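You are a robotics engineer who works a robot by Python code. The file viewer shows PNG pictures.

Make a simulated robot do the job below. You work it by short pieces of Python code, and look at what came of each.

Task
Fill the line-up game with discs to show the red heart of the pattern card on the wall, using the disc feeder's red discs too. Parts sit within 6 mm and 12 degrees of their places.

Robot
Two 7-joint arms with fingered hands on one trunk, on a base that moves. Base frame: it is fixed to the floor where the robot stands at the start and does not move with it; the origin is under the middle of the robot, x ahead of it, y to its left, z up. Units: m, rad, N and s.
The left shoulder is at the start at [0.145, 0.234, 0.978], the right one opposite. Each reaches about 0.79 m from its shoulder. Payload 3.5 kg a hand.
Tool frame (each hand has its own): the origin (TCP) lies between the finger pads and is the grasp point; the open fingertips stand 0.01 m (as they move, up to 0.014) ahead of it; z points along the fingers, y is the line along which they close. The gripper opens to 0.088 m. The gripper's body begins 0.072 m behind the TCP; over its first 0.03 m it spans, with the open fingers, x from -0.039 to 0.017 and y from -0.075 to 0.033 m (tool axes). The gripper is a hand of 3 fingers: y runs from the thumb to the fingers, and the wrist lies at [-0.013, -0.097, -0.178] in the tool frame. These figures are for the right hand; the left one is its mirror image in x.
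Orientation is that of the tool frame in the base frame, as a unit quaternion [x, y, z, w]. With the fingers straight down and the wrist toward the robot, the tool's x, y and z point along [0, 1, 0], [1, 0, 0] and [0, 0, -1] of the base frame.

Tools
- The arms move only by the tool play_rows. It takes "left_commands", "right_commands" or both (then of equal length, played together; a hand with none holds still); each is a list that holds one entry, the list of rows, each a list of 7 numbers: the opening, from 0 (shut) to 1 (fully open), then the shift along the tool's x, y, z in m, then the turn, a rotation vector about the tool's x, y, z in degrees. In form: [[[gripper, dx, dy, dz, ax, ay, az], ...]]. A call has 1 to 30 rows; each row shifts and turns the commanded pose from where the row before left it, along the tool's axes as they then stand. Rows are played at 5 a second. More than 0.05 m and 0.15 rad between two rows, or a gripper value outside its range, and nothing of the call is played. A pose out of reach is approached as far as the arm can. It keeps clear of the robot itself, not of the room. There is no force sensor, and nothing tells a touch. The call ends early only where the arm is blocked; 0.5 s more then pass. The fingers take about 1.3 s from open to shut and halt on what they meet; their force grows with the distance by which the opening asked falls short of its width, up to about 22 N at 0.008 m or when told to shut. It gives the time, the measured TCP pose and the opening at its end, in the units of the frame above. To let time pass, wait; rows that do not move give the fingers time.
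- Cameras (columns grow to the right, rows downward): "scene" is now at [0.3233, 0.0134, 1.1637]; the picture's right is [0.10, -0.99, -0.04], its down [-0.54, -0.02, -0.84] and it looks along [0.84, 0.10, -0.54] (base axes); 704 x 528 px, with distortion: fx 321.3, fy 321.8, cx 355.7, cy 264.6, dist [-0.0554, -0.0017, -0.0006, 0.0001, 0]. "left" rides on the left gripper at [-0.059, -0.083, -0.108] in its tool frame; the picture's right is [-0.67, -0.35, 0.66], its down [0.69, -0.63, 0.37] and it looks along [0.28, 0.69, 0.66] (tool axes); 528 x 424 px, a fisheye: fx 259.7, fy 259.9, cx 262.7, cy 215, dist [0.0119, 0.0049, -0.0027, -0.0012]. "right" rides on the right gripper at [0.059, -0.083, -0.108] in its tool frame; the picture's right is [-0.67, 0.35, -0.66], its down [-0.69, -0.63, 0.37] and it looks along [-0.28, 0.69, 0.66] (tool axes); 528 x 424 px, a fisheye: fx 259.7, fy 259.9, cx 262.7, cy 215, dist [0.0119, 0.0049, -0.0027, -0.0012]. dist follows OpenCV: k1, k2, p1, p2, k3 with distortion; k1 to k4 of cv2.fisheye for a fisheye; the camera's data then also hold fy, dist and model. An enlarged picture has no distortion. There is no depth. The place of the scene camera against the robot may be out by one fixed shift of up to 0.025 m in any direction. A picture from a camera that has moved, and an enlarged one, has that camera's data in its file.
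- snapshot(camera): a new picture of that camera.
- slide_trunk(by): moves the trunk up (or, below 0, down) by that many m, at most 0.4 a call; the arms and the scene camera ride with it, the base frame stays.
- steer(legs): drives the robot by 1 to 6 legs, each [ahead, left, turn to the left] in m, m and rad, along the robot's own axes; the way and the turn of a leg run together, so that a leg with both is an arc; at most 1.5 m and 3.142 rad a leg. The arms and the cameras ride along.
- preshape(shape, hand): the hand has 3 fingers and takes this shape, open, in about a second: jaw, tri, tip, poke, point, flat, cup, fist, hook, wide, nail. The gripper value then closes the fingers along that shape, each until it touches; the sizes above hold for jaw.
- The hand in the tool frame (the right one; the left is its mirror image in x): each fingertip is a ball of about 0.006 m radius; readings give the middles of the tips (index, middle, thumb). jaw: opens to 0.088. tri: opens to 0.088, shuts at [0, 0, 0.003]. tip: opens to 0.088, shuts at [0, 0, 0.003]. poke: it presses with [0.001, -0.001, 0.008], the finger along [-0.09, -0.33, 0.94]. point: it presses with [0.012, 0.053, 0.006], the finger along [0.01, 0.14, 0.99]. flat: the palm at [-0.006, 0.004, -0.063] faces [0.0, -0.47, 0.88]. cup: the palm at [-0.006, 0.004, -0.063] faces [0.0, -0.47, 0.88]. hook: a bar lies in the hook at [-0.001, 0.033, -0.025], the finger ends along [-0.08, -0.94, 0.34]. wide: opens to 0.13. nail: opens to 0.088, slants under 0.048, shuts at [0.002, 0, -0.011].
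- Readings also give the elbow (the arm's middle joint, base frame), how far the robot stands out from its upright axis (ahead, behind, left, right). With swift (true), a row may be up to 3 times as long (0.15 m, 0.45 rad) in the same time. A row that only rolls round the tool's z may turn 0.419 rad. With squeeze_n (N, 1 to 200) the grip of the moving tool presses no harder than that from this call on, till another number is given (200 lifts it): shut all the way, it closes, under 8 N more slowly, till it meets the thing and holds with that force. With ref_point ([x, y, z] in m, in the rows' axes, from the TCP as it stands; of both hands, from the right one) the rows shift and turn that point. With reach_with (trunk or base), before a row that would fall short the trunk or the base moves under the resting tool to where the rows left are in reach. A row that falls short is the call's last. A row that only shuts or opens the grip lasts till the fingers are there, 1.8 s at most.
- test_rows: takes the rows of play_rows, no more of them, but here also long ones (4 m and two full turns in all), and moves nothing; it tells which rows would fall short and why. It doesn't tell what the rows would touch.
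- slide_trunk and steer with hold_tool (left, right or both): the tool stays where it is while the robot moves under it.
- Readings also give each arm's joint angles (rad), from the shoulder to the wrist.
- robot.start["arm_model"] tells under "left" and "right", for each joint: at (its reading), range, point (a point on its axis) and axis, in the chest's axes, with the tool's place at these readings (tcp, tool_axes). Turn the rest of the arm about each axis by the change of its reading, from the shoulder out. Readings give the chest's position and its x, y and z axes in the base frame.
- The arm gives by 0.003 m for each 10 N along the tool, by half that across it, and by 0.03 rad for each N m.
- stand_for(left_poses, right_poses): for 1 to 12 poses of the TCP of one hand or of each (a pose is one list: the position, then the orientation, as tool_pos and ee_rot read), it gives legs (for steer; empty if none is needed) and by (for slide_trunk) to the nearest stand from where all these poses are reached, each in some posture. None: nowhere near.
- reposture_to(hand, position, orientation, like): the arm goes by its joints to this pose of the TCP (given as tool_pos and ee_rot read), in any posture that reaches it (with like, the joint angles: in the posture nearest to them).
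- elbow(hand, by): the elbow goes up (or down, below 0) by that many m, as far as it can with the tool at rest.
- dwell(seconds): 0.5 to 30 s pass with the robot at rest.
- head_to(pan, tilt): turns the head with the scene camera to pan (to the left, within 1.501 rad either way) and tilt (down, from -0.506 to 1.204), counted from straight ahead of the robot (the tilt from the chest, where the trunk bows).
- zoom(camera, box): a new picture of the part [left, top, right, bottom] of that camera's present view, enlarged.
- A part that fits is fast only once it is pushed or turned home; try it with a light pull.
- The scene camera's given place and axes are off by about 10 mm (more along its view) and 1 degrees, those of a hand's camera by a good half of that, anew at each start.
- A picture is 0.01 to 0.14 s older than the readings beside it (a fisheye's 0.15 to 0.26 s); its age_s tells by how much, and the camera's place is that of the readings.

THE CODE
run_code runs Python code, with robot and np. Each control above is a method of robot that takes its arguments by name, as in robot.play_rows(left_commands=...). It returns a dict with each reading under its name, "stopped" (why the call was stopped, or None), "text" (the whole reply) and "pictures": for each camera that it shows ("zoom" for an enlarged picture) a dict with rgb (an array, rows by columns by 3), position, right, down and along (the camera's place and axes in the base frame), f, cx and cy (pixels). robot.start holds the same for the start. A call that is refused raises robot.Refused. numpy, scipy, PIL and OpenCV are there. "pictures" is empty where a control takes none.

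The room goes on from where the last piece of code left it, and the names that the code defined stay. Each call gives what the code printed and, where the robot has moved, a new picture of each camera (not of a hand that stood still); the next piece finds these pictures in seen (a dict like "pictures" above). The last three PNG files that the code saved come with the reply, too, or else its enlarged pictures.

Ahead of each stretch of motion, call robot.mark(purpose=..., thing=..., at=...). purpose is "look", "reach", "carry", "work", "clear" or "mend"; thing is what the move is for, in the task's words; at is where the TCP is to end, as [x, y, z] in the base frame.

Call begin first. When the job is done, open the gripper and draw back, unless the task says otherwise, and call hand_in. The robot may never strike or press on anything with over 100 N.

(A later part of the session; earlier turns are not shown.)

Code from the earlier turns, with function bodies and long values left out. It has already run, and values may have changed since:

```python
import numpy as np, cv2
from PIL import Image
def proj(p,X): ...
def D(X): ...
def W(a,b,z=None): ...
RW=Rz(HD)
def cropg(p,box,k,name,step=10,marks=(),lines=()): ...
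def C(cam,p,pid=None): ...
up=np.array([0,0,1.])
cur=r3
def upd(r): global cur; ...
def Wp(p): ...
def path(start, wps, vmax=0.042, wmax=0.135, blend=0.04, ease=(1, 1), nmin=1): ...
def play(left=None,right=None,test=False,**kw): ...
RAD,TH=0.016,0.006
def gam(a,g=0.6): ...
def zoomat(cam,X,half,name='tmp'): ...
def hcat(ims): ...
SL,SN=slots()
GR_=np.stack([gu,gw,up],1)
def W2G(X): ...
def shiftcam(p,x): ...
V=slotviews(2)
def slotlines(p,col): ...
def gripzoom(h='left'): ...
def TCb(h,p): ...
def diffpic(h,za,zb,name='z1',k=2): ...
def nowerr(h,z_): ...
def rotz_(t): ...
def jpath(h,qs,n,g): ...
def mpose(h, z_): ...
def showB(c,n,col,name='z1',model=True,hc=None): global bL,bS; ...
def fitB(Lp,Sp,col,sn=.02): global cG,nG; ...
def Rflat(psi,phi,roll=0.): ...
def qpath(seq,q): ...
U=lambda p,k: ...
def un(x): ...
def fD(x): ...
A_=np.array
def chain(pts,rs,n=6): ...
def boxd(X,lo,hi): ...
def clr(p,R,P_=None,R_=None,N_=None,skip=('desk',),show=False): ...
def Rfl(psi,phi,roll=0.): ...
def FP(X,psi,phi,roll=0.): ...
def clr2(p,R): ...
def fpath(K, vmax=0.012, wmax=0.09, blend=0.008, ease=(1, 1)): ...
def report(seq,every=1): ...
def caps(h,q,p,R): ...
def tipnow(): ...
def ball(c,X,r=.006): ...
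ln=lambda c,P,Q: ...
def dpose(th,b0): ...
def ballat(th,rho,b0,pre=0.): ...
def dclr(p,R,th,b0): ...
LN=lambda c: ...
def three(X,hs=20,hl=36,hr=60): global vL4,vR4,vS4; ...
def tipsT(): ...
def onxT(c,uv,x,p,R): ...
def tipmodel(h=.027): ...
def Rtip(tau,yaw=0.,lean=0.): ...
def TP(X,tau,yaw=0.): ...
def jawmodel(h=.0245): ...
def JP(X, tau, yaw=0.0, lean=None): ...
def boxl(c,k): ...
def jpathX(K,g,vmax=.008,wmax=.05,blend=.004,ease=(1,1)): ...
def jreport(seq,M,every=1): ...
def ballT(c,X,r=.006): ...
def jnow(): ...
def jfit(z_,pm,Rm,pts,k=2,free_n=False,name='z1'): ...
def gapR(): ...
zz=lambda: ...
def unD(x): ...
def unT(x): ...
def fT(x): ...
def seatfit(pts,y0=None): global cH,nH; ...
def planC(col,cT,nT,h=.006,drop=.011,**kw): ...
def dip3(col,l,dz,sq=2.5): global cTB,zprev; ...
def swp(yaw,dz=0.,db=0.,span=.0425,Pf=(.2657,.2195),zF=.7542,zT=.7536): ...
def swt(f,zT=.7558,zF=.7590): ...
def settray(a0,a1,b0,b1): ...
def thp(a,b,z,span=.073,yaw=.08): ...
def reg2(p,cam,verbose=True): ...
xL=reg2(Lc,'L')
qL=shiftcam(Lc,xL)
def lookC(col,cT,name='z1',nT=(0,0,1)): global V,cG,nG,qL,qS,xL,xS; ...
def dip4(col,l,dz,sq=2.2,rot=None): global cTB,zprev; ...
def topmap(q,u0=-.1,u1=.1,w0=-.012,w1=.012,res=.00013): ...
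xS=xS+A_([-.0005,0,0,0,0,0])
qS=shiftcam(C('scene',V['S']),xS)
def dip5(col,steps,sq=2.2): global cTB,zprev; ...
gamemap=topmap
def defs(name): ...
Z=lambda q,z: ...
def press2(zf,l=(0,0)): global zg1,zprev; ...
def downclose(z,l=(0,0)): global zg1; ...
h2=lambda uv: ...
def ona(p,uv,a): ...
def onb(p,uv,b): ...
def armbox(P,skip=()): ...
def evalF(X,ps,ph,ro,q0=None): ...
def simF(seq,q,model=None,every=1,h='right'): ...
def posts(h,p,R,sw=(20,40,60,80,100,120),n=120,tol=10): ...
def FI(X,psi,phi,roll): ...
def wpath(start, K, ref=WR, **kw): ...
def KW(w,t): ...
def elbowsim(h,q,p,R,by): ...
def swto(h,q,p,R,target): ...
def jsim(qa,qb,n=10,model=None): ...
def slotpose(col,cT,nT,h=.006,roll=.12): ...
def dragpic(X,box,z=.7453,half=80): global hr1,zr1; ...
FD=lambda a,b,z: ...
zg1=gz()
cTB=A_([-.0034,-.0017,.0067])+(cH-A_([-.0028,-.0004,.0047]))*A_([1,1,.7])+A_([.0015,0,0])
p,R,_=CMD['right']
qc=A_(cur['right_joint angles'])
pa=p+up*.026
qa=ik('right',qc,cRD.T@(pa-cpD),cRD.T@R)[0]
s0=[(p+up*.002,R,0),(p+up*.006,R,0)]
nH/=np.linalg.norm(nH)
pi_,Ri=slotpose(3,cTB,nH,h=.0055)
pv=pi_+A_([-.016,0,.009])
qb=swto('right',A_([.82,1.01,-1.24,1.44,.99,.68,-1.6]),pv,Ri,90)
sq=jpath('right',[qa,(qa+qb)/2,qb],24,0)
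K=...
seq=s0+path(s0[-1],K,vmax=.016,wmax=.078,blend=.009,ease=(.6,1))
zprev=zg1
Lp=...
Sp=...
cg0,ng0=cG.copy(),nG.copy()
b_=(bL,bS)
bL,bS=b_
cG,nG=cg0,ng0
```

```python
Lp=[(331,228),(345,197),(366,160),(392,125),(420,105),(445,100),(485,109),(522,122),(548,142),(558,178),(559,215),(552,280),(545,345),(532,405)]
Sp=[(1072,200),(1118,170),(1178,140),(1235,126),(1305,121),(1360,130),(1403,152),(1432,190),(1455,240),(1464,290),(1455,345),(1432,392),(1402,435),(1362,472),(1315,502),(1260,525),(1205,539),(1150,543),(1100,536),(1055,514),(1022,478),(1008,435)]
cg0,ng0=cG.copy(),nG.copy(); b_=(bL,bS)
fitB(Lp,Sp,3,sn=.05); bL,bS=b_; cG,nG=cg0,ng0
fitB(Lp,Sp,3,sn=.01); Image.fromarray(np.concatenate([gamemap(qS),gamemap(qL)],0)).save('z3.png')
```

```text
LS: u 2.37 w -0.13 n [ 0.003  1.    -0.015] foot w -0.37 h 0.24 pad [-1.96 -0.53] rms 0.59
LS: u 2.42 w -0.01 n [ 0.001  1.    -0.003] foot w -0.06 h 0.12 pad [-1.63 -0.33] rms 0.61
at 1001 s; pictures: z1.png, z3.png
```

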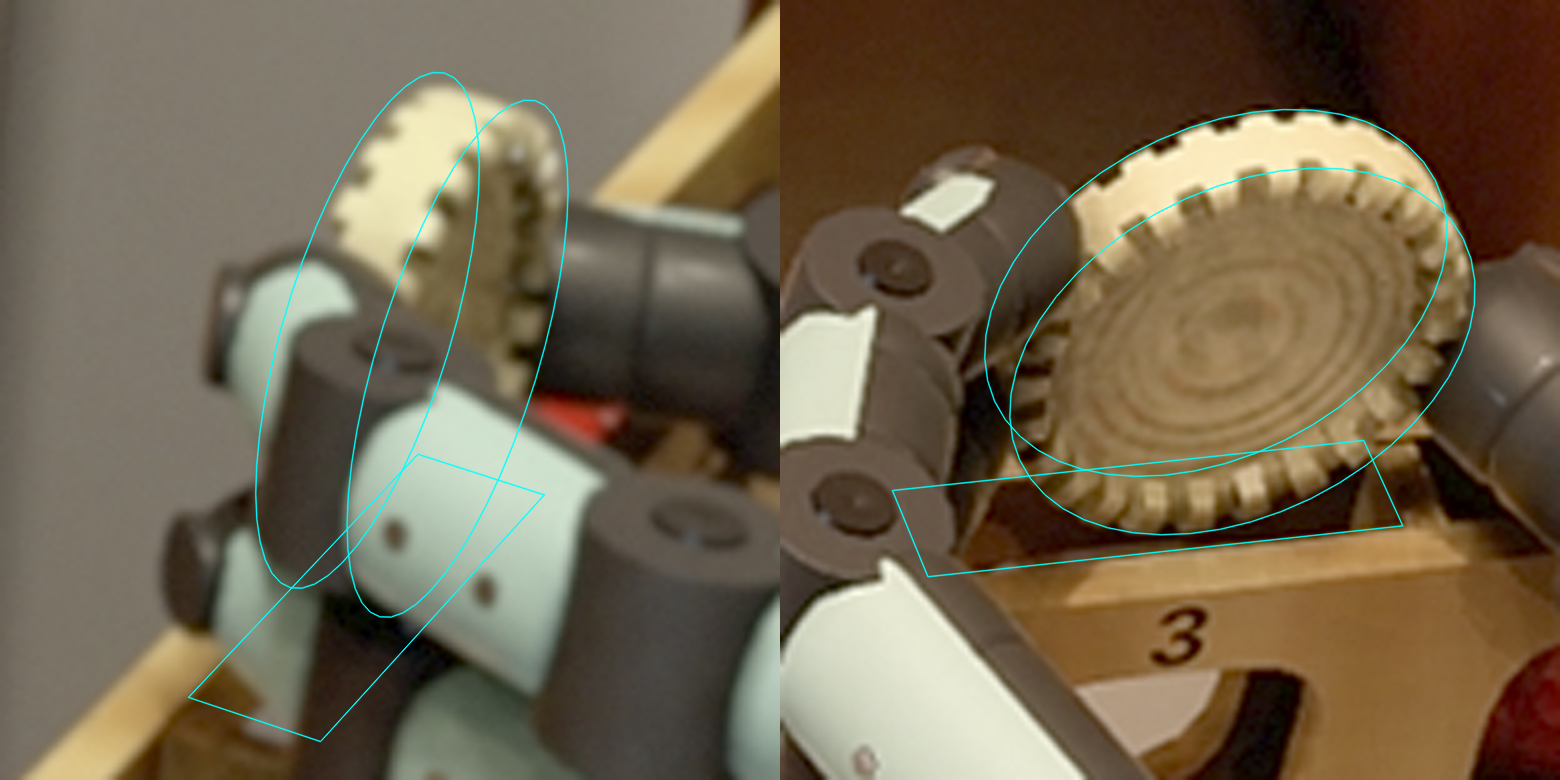

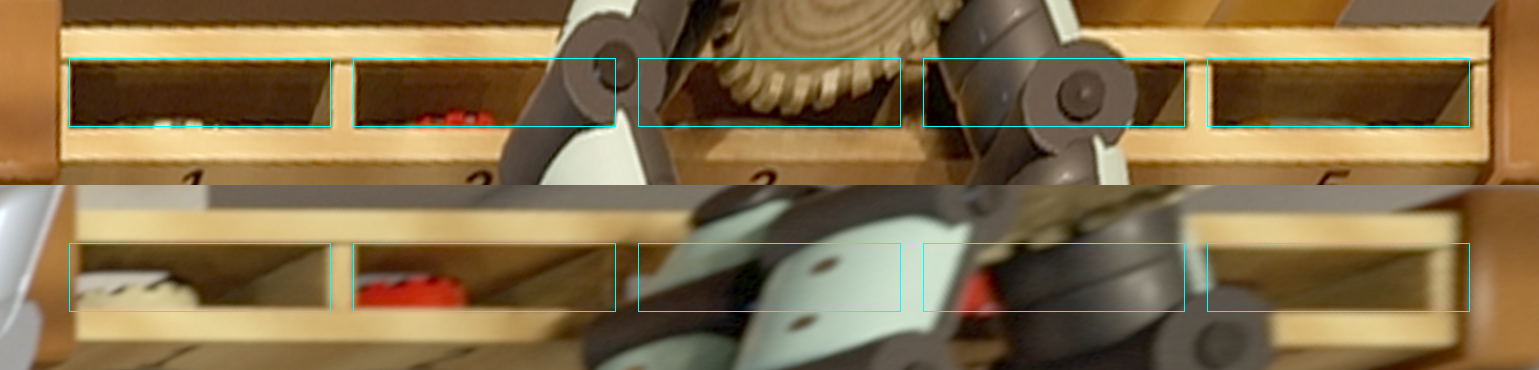

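```python
dip5(3,[(-.1,.5,-.7),(-.2,1.0,-1.5),(-.3,1.3,-2.0)])
```

```text
right t=1001.8 [0.3883 0.1765 0.938 ] err [ 2.2 -1.5 -1.7] open 0.0284 tips [0.0061, 0.0187, 0.003] [0.0004, -0.0209, 0.0029] q [ 0.54  0.81 -0.68  1.38  0.11  0.47 -0.92]
S [-0.6   0.07 -1.55  0.51] score 146
L [-1.06 -2.35 -6.69 -5.32] score 101
by pose: u 0.80 w 0.16 h -0.99 [-0.002  1.     0.001]
[[0.0061, 0.0187, 0.003], [-0.0092, 0.0184, 0.0026], [0.0004, -0.0209, 0.0029]] (array([ 2.7, -2.4, -3.8]), array([-0.0071, -0.0017,  0.0016]))
at 1003 s; pictures: scene, z1.png, z2.png
```

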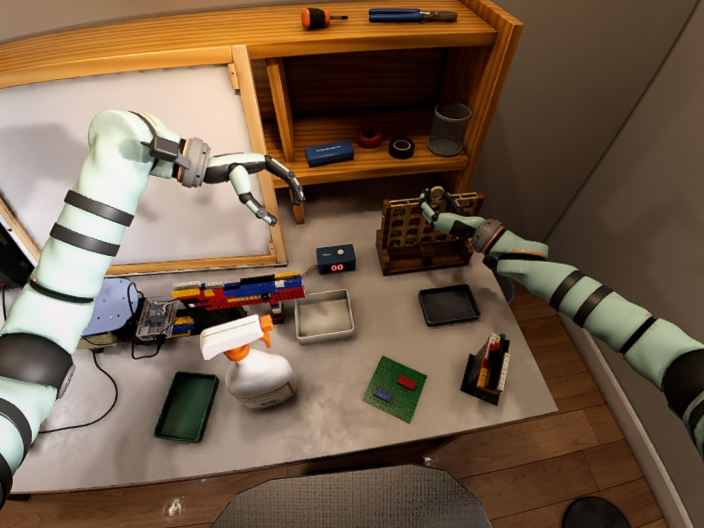

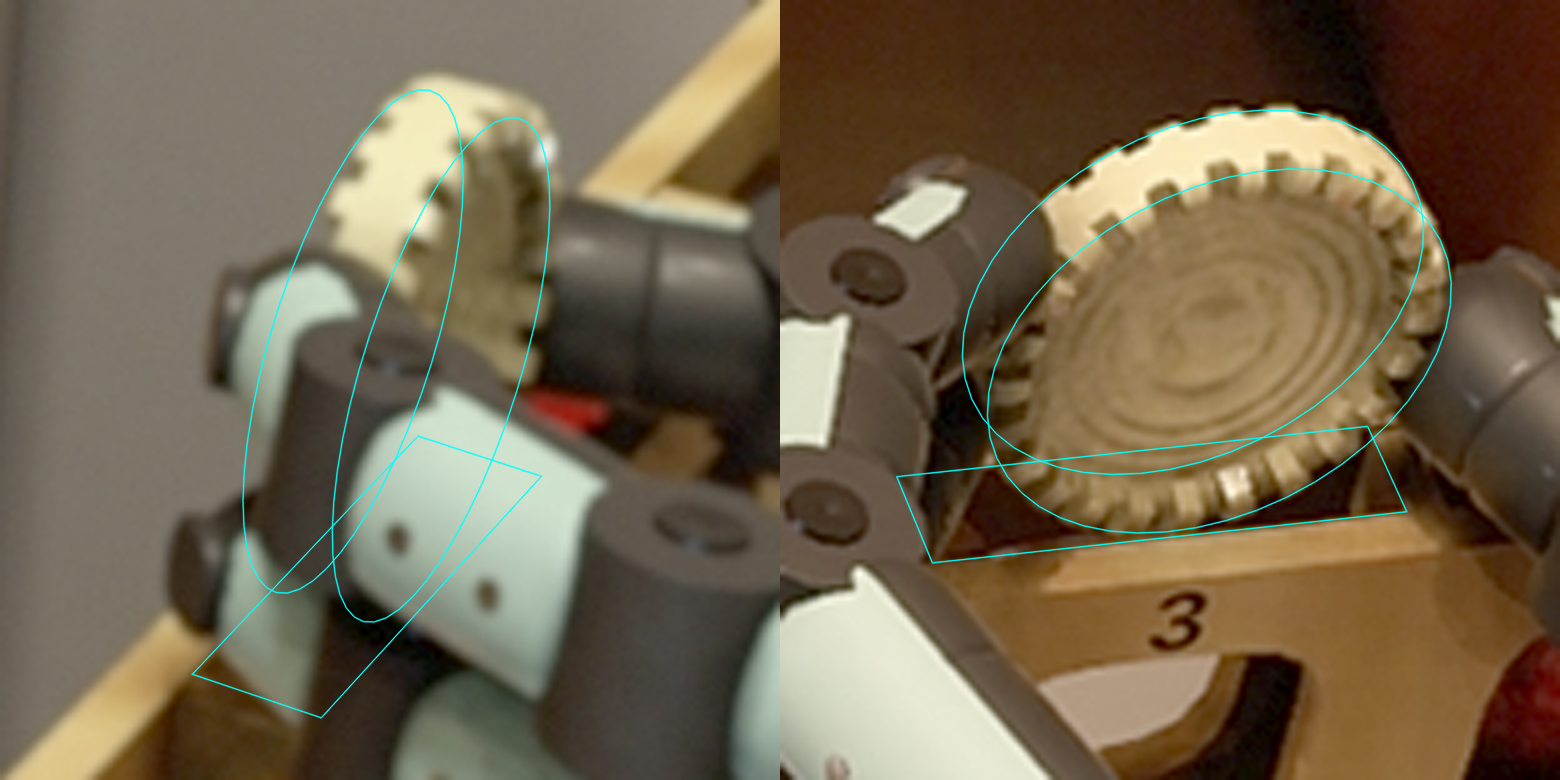

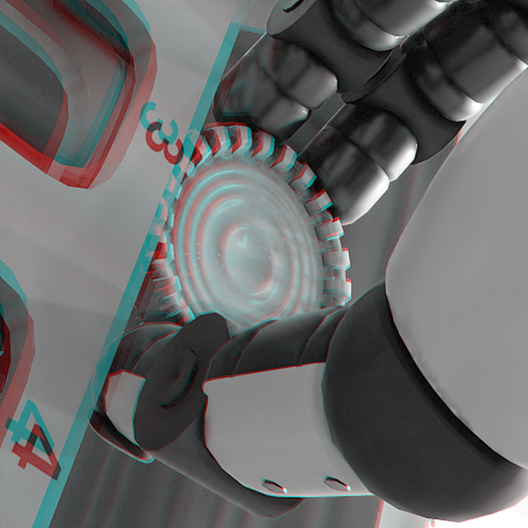

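```python
def toolview(z_,c=(-.001,0,.0012),half=.024,res=.00008,g=.5):
    q=TCb('right',z_); u=np.arange(-half,half,res); XX,YY=np.meshgrid(-u,u)   # rows: +x down, columns: +y to the left
    P_=np.c_[(YY+c[0]).ravel(),(XX+c[1]).ravel(),np.full(XX.size,c[2])]; uv=proj(q,P_).reshape(*XX.shape,2).astype(np.float32)
    A=cv2.remap(gam(z_['rgb'],g),uv[...,0],uv[...,1],cv2.INTER_CUBIC).copy(); n=len(u)//2; cv2.circle(A,(n,n),int(.0159/res),(0,255,255),1); cv2.drawMarker(A,(n,n),(0,255,255)); return A
Image.fromarray(hcat([toolview(z_) for z_ in (zg1,zprev,V['R'])])).save('z2.png')
Image.fromarray(hcat([cropg(dict(rgb=gam(z_['rgb'],.5)),(80,80,400,400),2.5,None) for z_ in (zprev,V['R'])])).save('z3.png')
Lp=[(328,212),(342,178),(362,143),(388,105),(415,80),(440,72),(480,82),(518,95),(545,115),(557,150),(559,190),(554,255),(548,320),(537,382)]
Sp=[(1046,195),(1092,158),(1150,127),(1208,110),(1280,103),(1335,112),(1378,135),(1410,172),(1436,225),(1447,275),(1440,328),(1418,378),(1390,420),(1350,458),(1302,488),(1245,511),(1190,524),(1135,528),(1082,520),(1038,498),(1004,462),(990,420)]
cg0,ng0=cG.copy(),nG.copy(); b_=(bL,bS)
fitB(Lp,Sp,3,sn=.1)
```

```text
LS: u 0.10 w -1.34 n [-0.023  0.999 -0.037] foot w -1.93 h 0.88 pad [-0.44 -0.59] rms 0.41
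at 1003 s; pictures: z2.png, z3.png, z1.png
```

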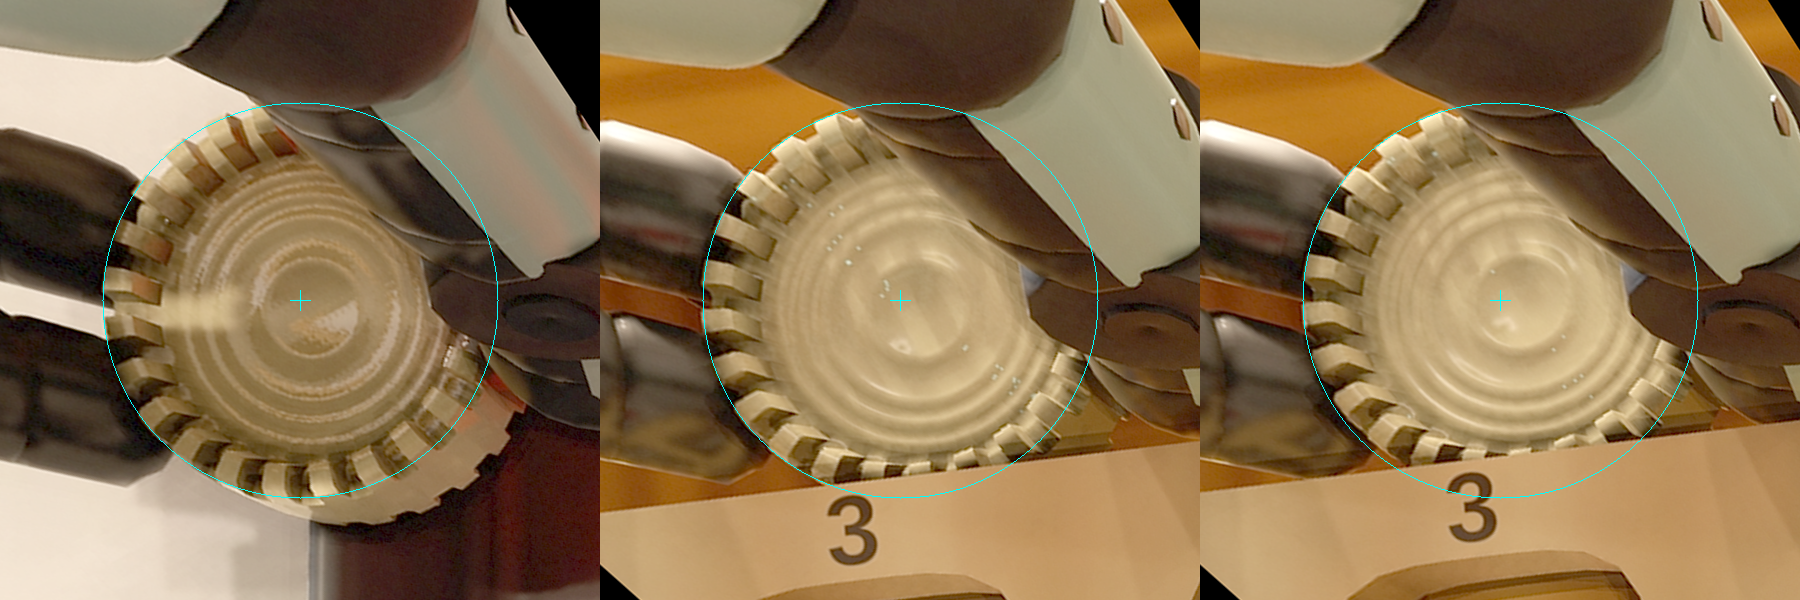

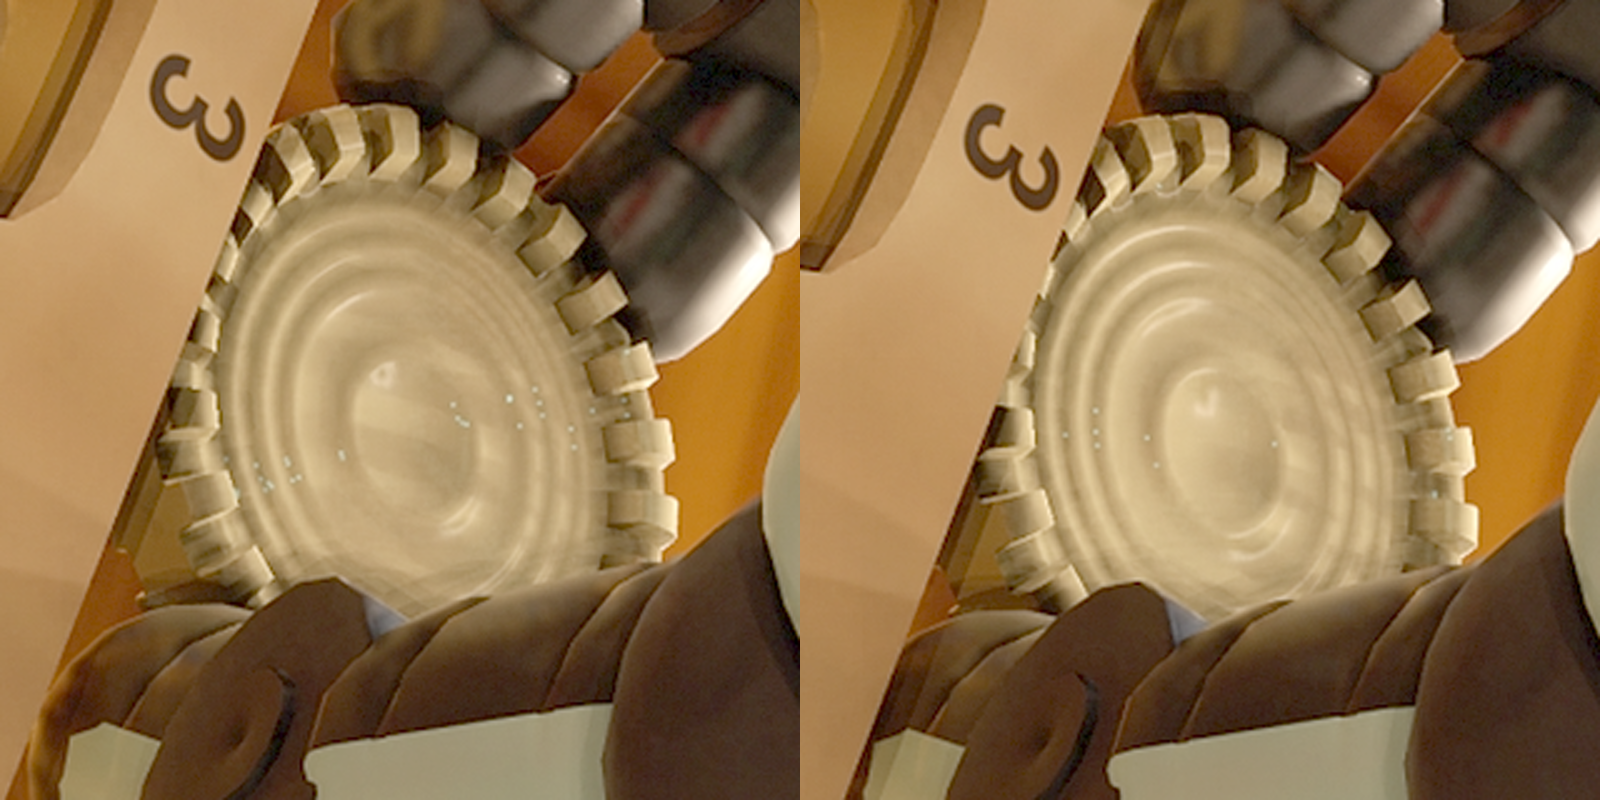

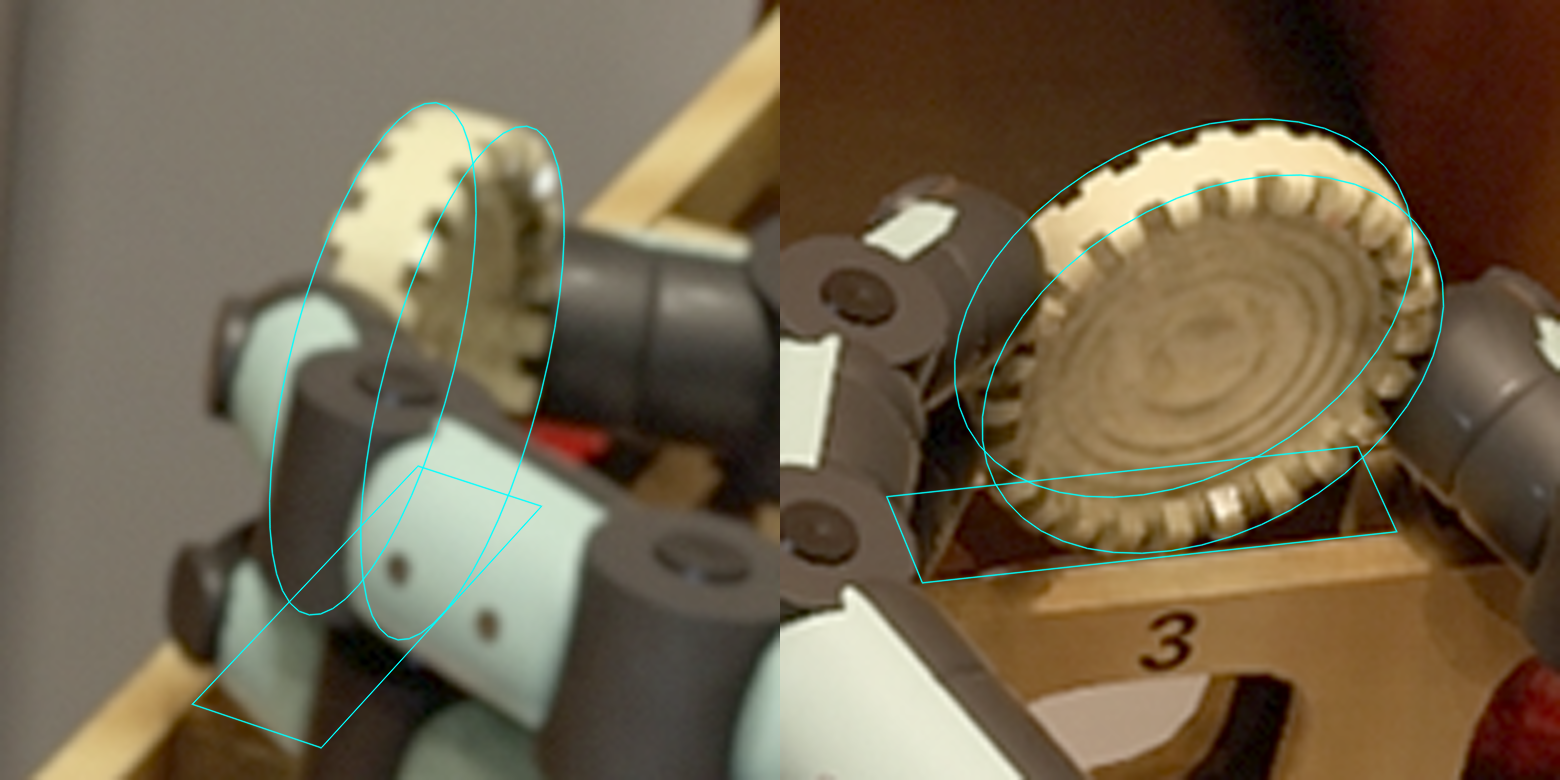

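```python
Image.fromarray(np.concatenate([gamemap(qS),gamemap(qL),gamemap(qL,w0=-.012,w1=.012)],0)).save('z3.png')
zL=zoomat('left',W(*SL[2]),44); Image.fromarray(cropg(dict(rgb=gam(V['L']['rgb'],.7)),(0,0,528,528),3,None,lines=sum([slotlines(qL,c_) for c_ in range(1,6)],[]))).save('z1.png')
Image.fromarray(cropg(dict(rgb=gam(V['S']['rgb'],.7)),(0,100,704,420),2.5,None,lines=sum([slotlines(qS,c_) for c_ in range(1,6)],[]))).save('z2.png')
print(D(qL['position']),D(qS['position']))
```

```text
[0.2511 0.5546 1.1689] [-0.0684  0.4101  1.37  ]
at 1006 s; pictures: z3.png, z1.png, z2.png
```

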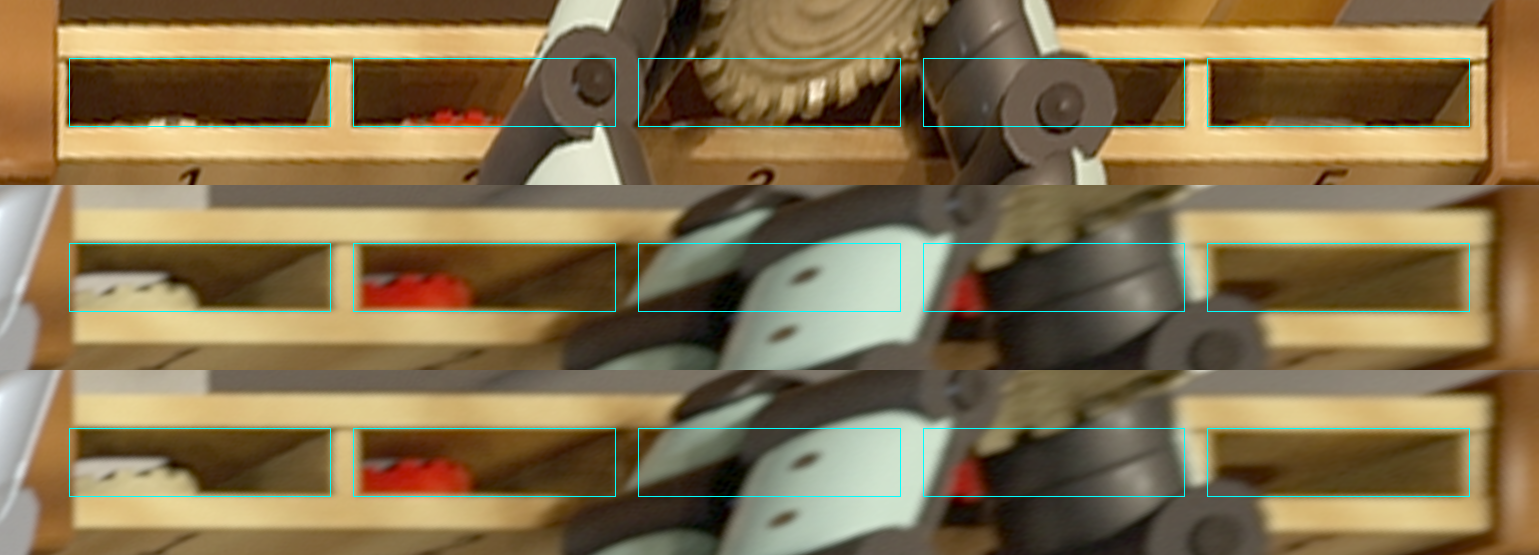

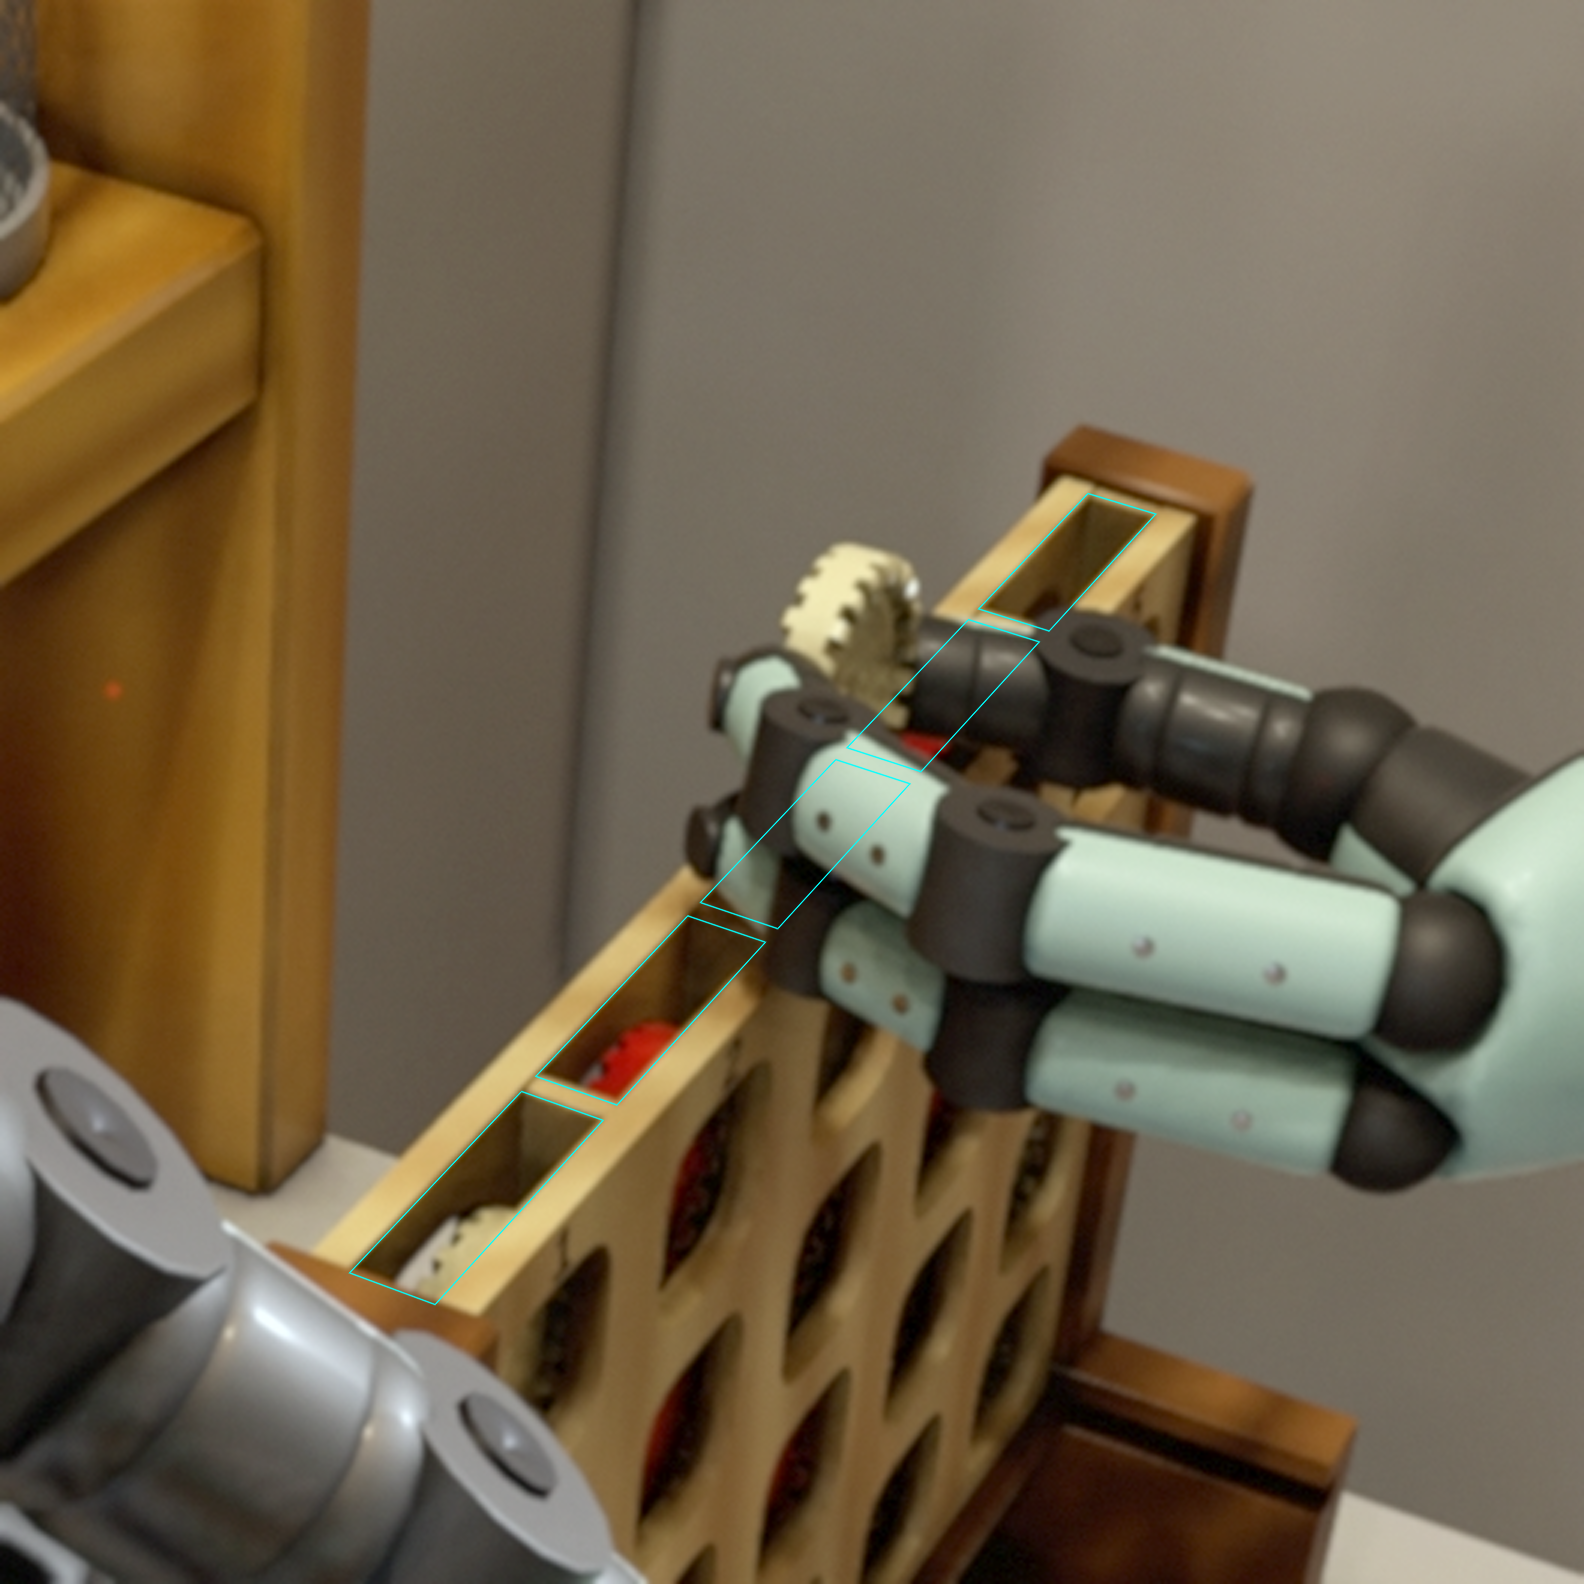

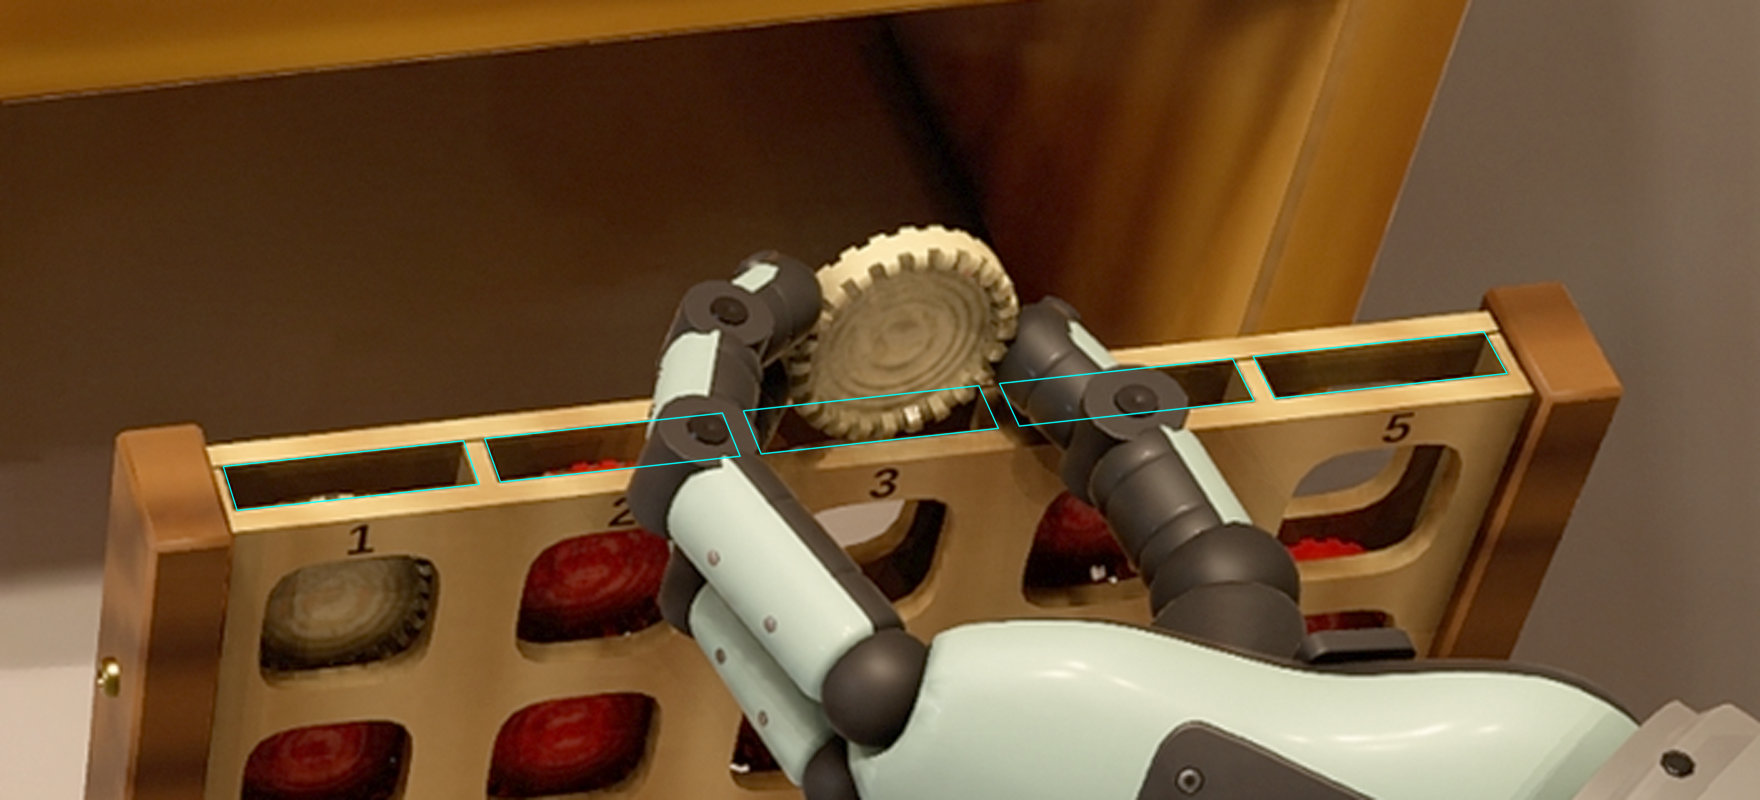

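```python
LREF=(V['L'],dict(qL))
def lookC(col,cT,name='z1',nT=(0,0,1)):
    global V,xL,xS,qL,qS,cG,nG
    Xs=W(*SL[col-1]); V=dict(S=zoomat('scene',Xs,44),L=zoomat('left',Xs,44),R=gripzoom('right'))
    Sc=C('scene',V['S']); xS=reg2(Sc,'S'); qS=shiftcam(Sc,xS)
    ax=lambda q:np.c_[q['right'],q['down'],q['along']]; t0,t1=TCb('left',LREF[0]),TCb('left',V['L']); M=ax(LREF[1])@ax(t0).T
    qL=dict(C('left',V['L'])); qL['position']=LREF[1]['position']
    for k in ('right','down','along'): qL[k]=M@t1[k]
    pm,Rm=mpose('right',V['R']); c=W(*(pm+Rm@np.array(cT))); n=RW@Rm@np.array(nT,float); n/=np.linalg.norm(n); cG,nG=W2G(c),n@GR_
    print('by pose: u %.2f w %.2f h %.2f'%(cG[0]*1e3-37*(col-3),cG[1]*1e3,(cG[2]-RAD)*1e3),np.round(nG,3)); showB(c,n,col,name)
    Image.fromarray(np.concatenate([gamemap(qS),gamemap(qL)],0)).save('z3.png')
dip5(3,[(0,0,1.2),(.3,0,2.4),(1.2,0,2.8),(1.5,0,2.4),(1.5,0,2.0)])
```

```text
right t=1010.1 [0.3887 0.1758 0.9395] err [ 1.1 -2.1 -2.2] open 0.0296 tips [0.0061, 0.0187, 0.003] [-0.0003, -0.021, 0.0025] q [ 0.54  0.81 -0.68  1.38  0.11  0.47 -0.92]
S [-0.02  0.04 -2.23  3.21] score 152
by pose: u 0.46 w -0.48 h 3.11 [-0.001  1.     0.   ]
[[0.0061, 0.0187, 0.003], [-0.0092, 0.0184, 0.0026], [-0.0003, -0.021, 0.0025]] (array([ 2.5, -2.4, -2.8]), array([-0.0061, -0.0006,  0.0001]))
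at 1010 s; pictures: scene, z1.png, z3.png, z2.png
```

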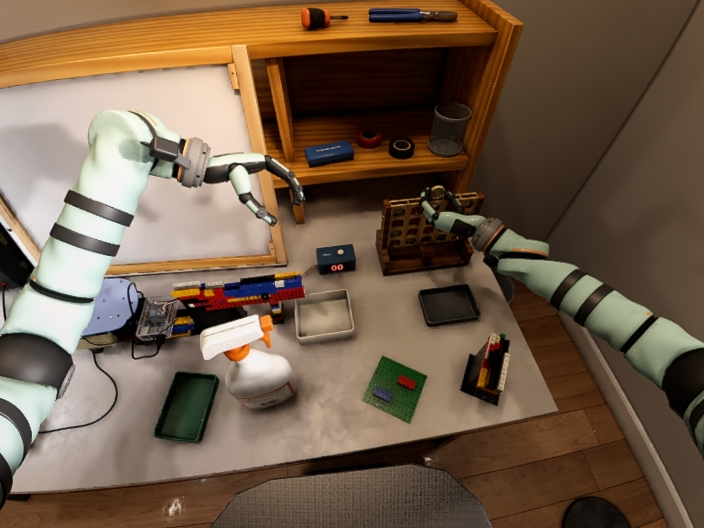

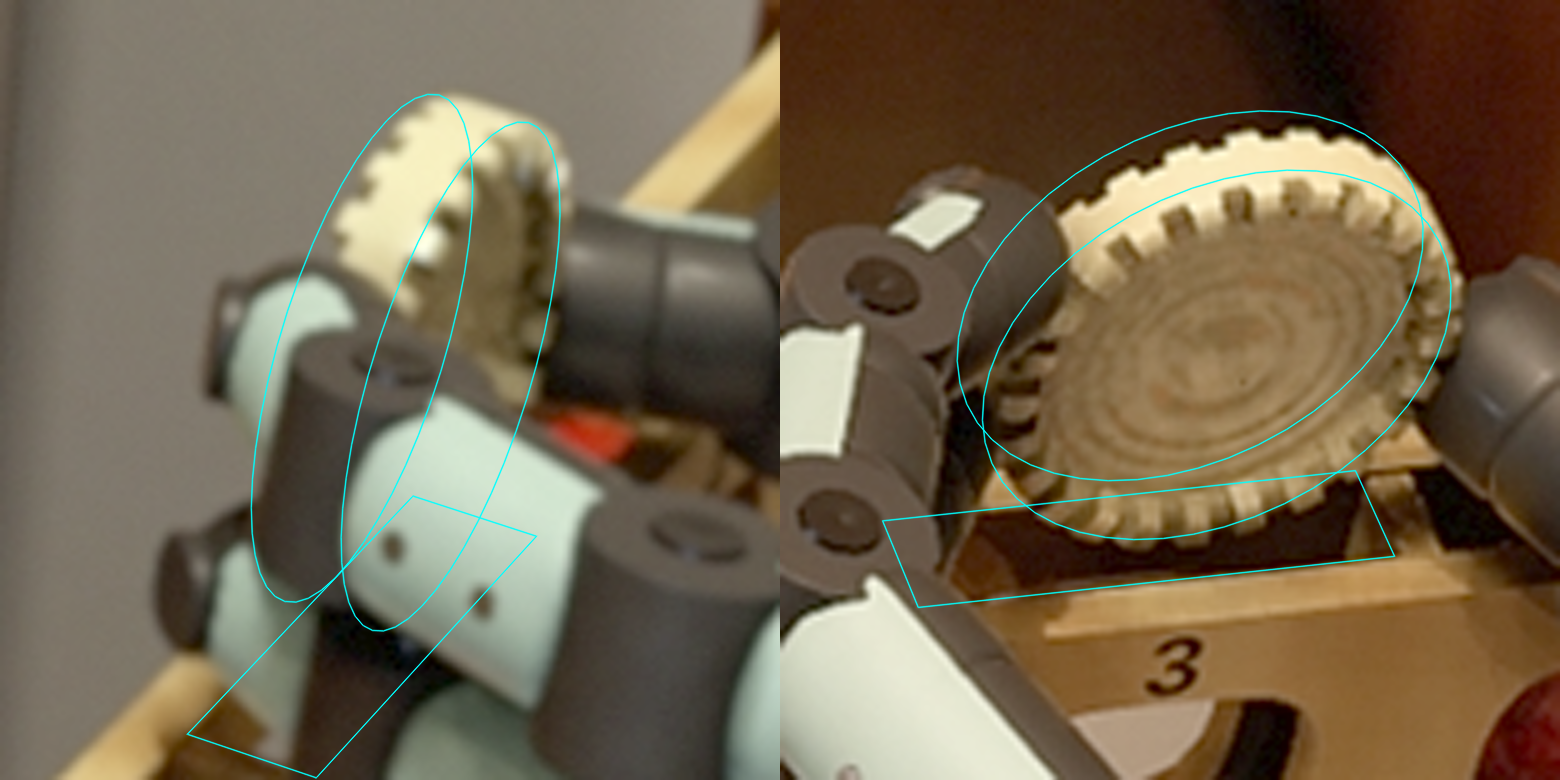

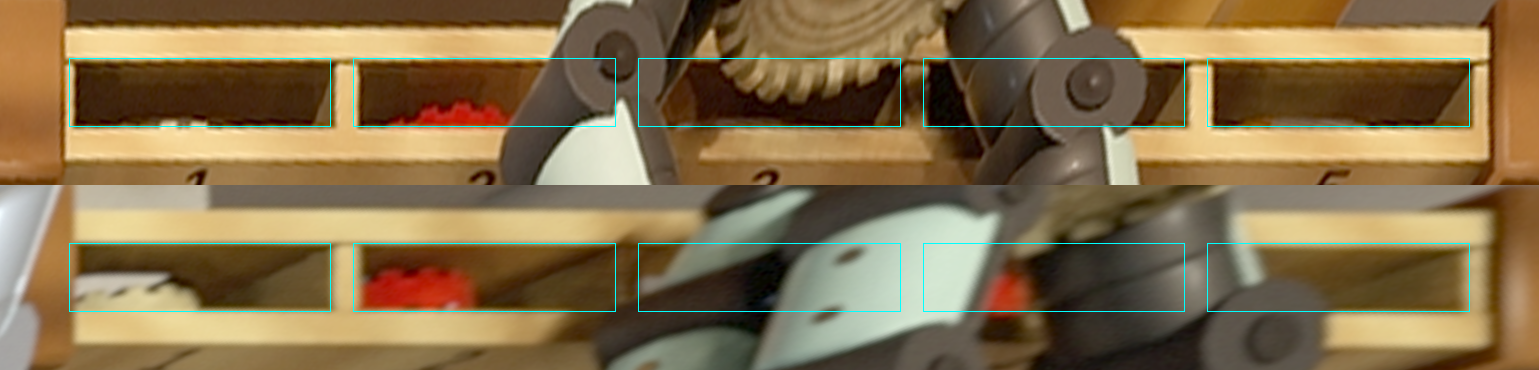

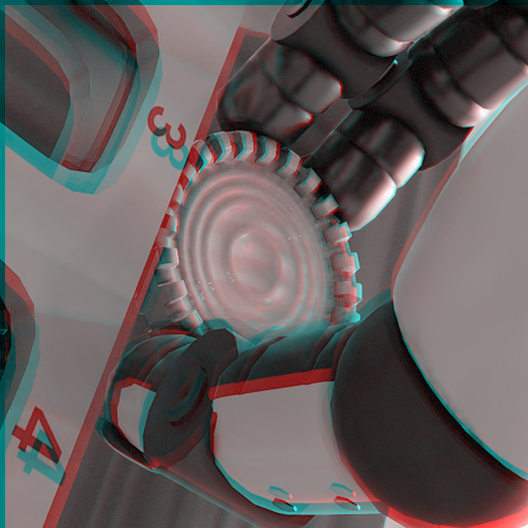

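```python
Lp=[(335,225),(352,190),(374,152),(400,118),(425,99),(448,95),(488,103),(525,116),(555,137),(568,172),(570,205),(562,270),(556,335),(544,395)]
Sp=[(1060,212),(1108,178),(1168,150),(1225,133),(1298,127),(1350,135),(1392,157),(1424,195),(1450,245),(1463,298),(1455,350),(1432,398),(1402,443),(1362,482),(1312,510),(1255,534),(1198,546),(1140,551),(1088,541),(1045,518),(1012,482),(998,438)]
cg0,ng0=cG.copy(),nG.copy(); b_=(bL,bS)
fitB(Lp,Sp,3,sn=.1); bL,bS=b_; cG,nG=cg0,ng0
fitB(Lp,Sp,3,sn=.02); Image.fromarray(hcat([toolview(z_) for z_ in (zg1,zprev,V['R'])])).save('z2.png')
```

```text
LS: u 1.67 w -1.03 n [-0.024  1.    -0.017] foot w -1.30 h 2.31 pad [ 0.65 -0.48] rms 0.46
LS: u 1.71 w -0.91 n [-0.016  1.    -0.009] foot w -1.05 h 2.22 pad [ 0.7 -0.4] rms 0.50
at 1010 s; pictures: z1.png, z2.png
```

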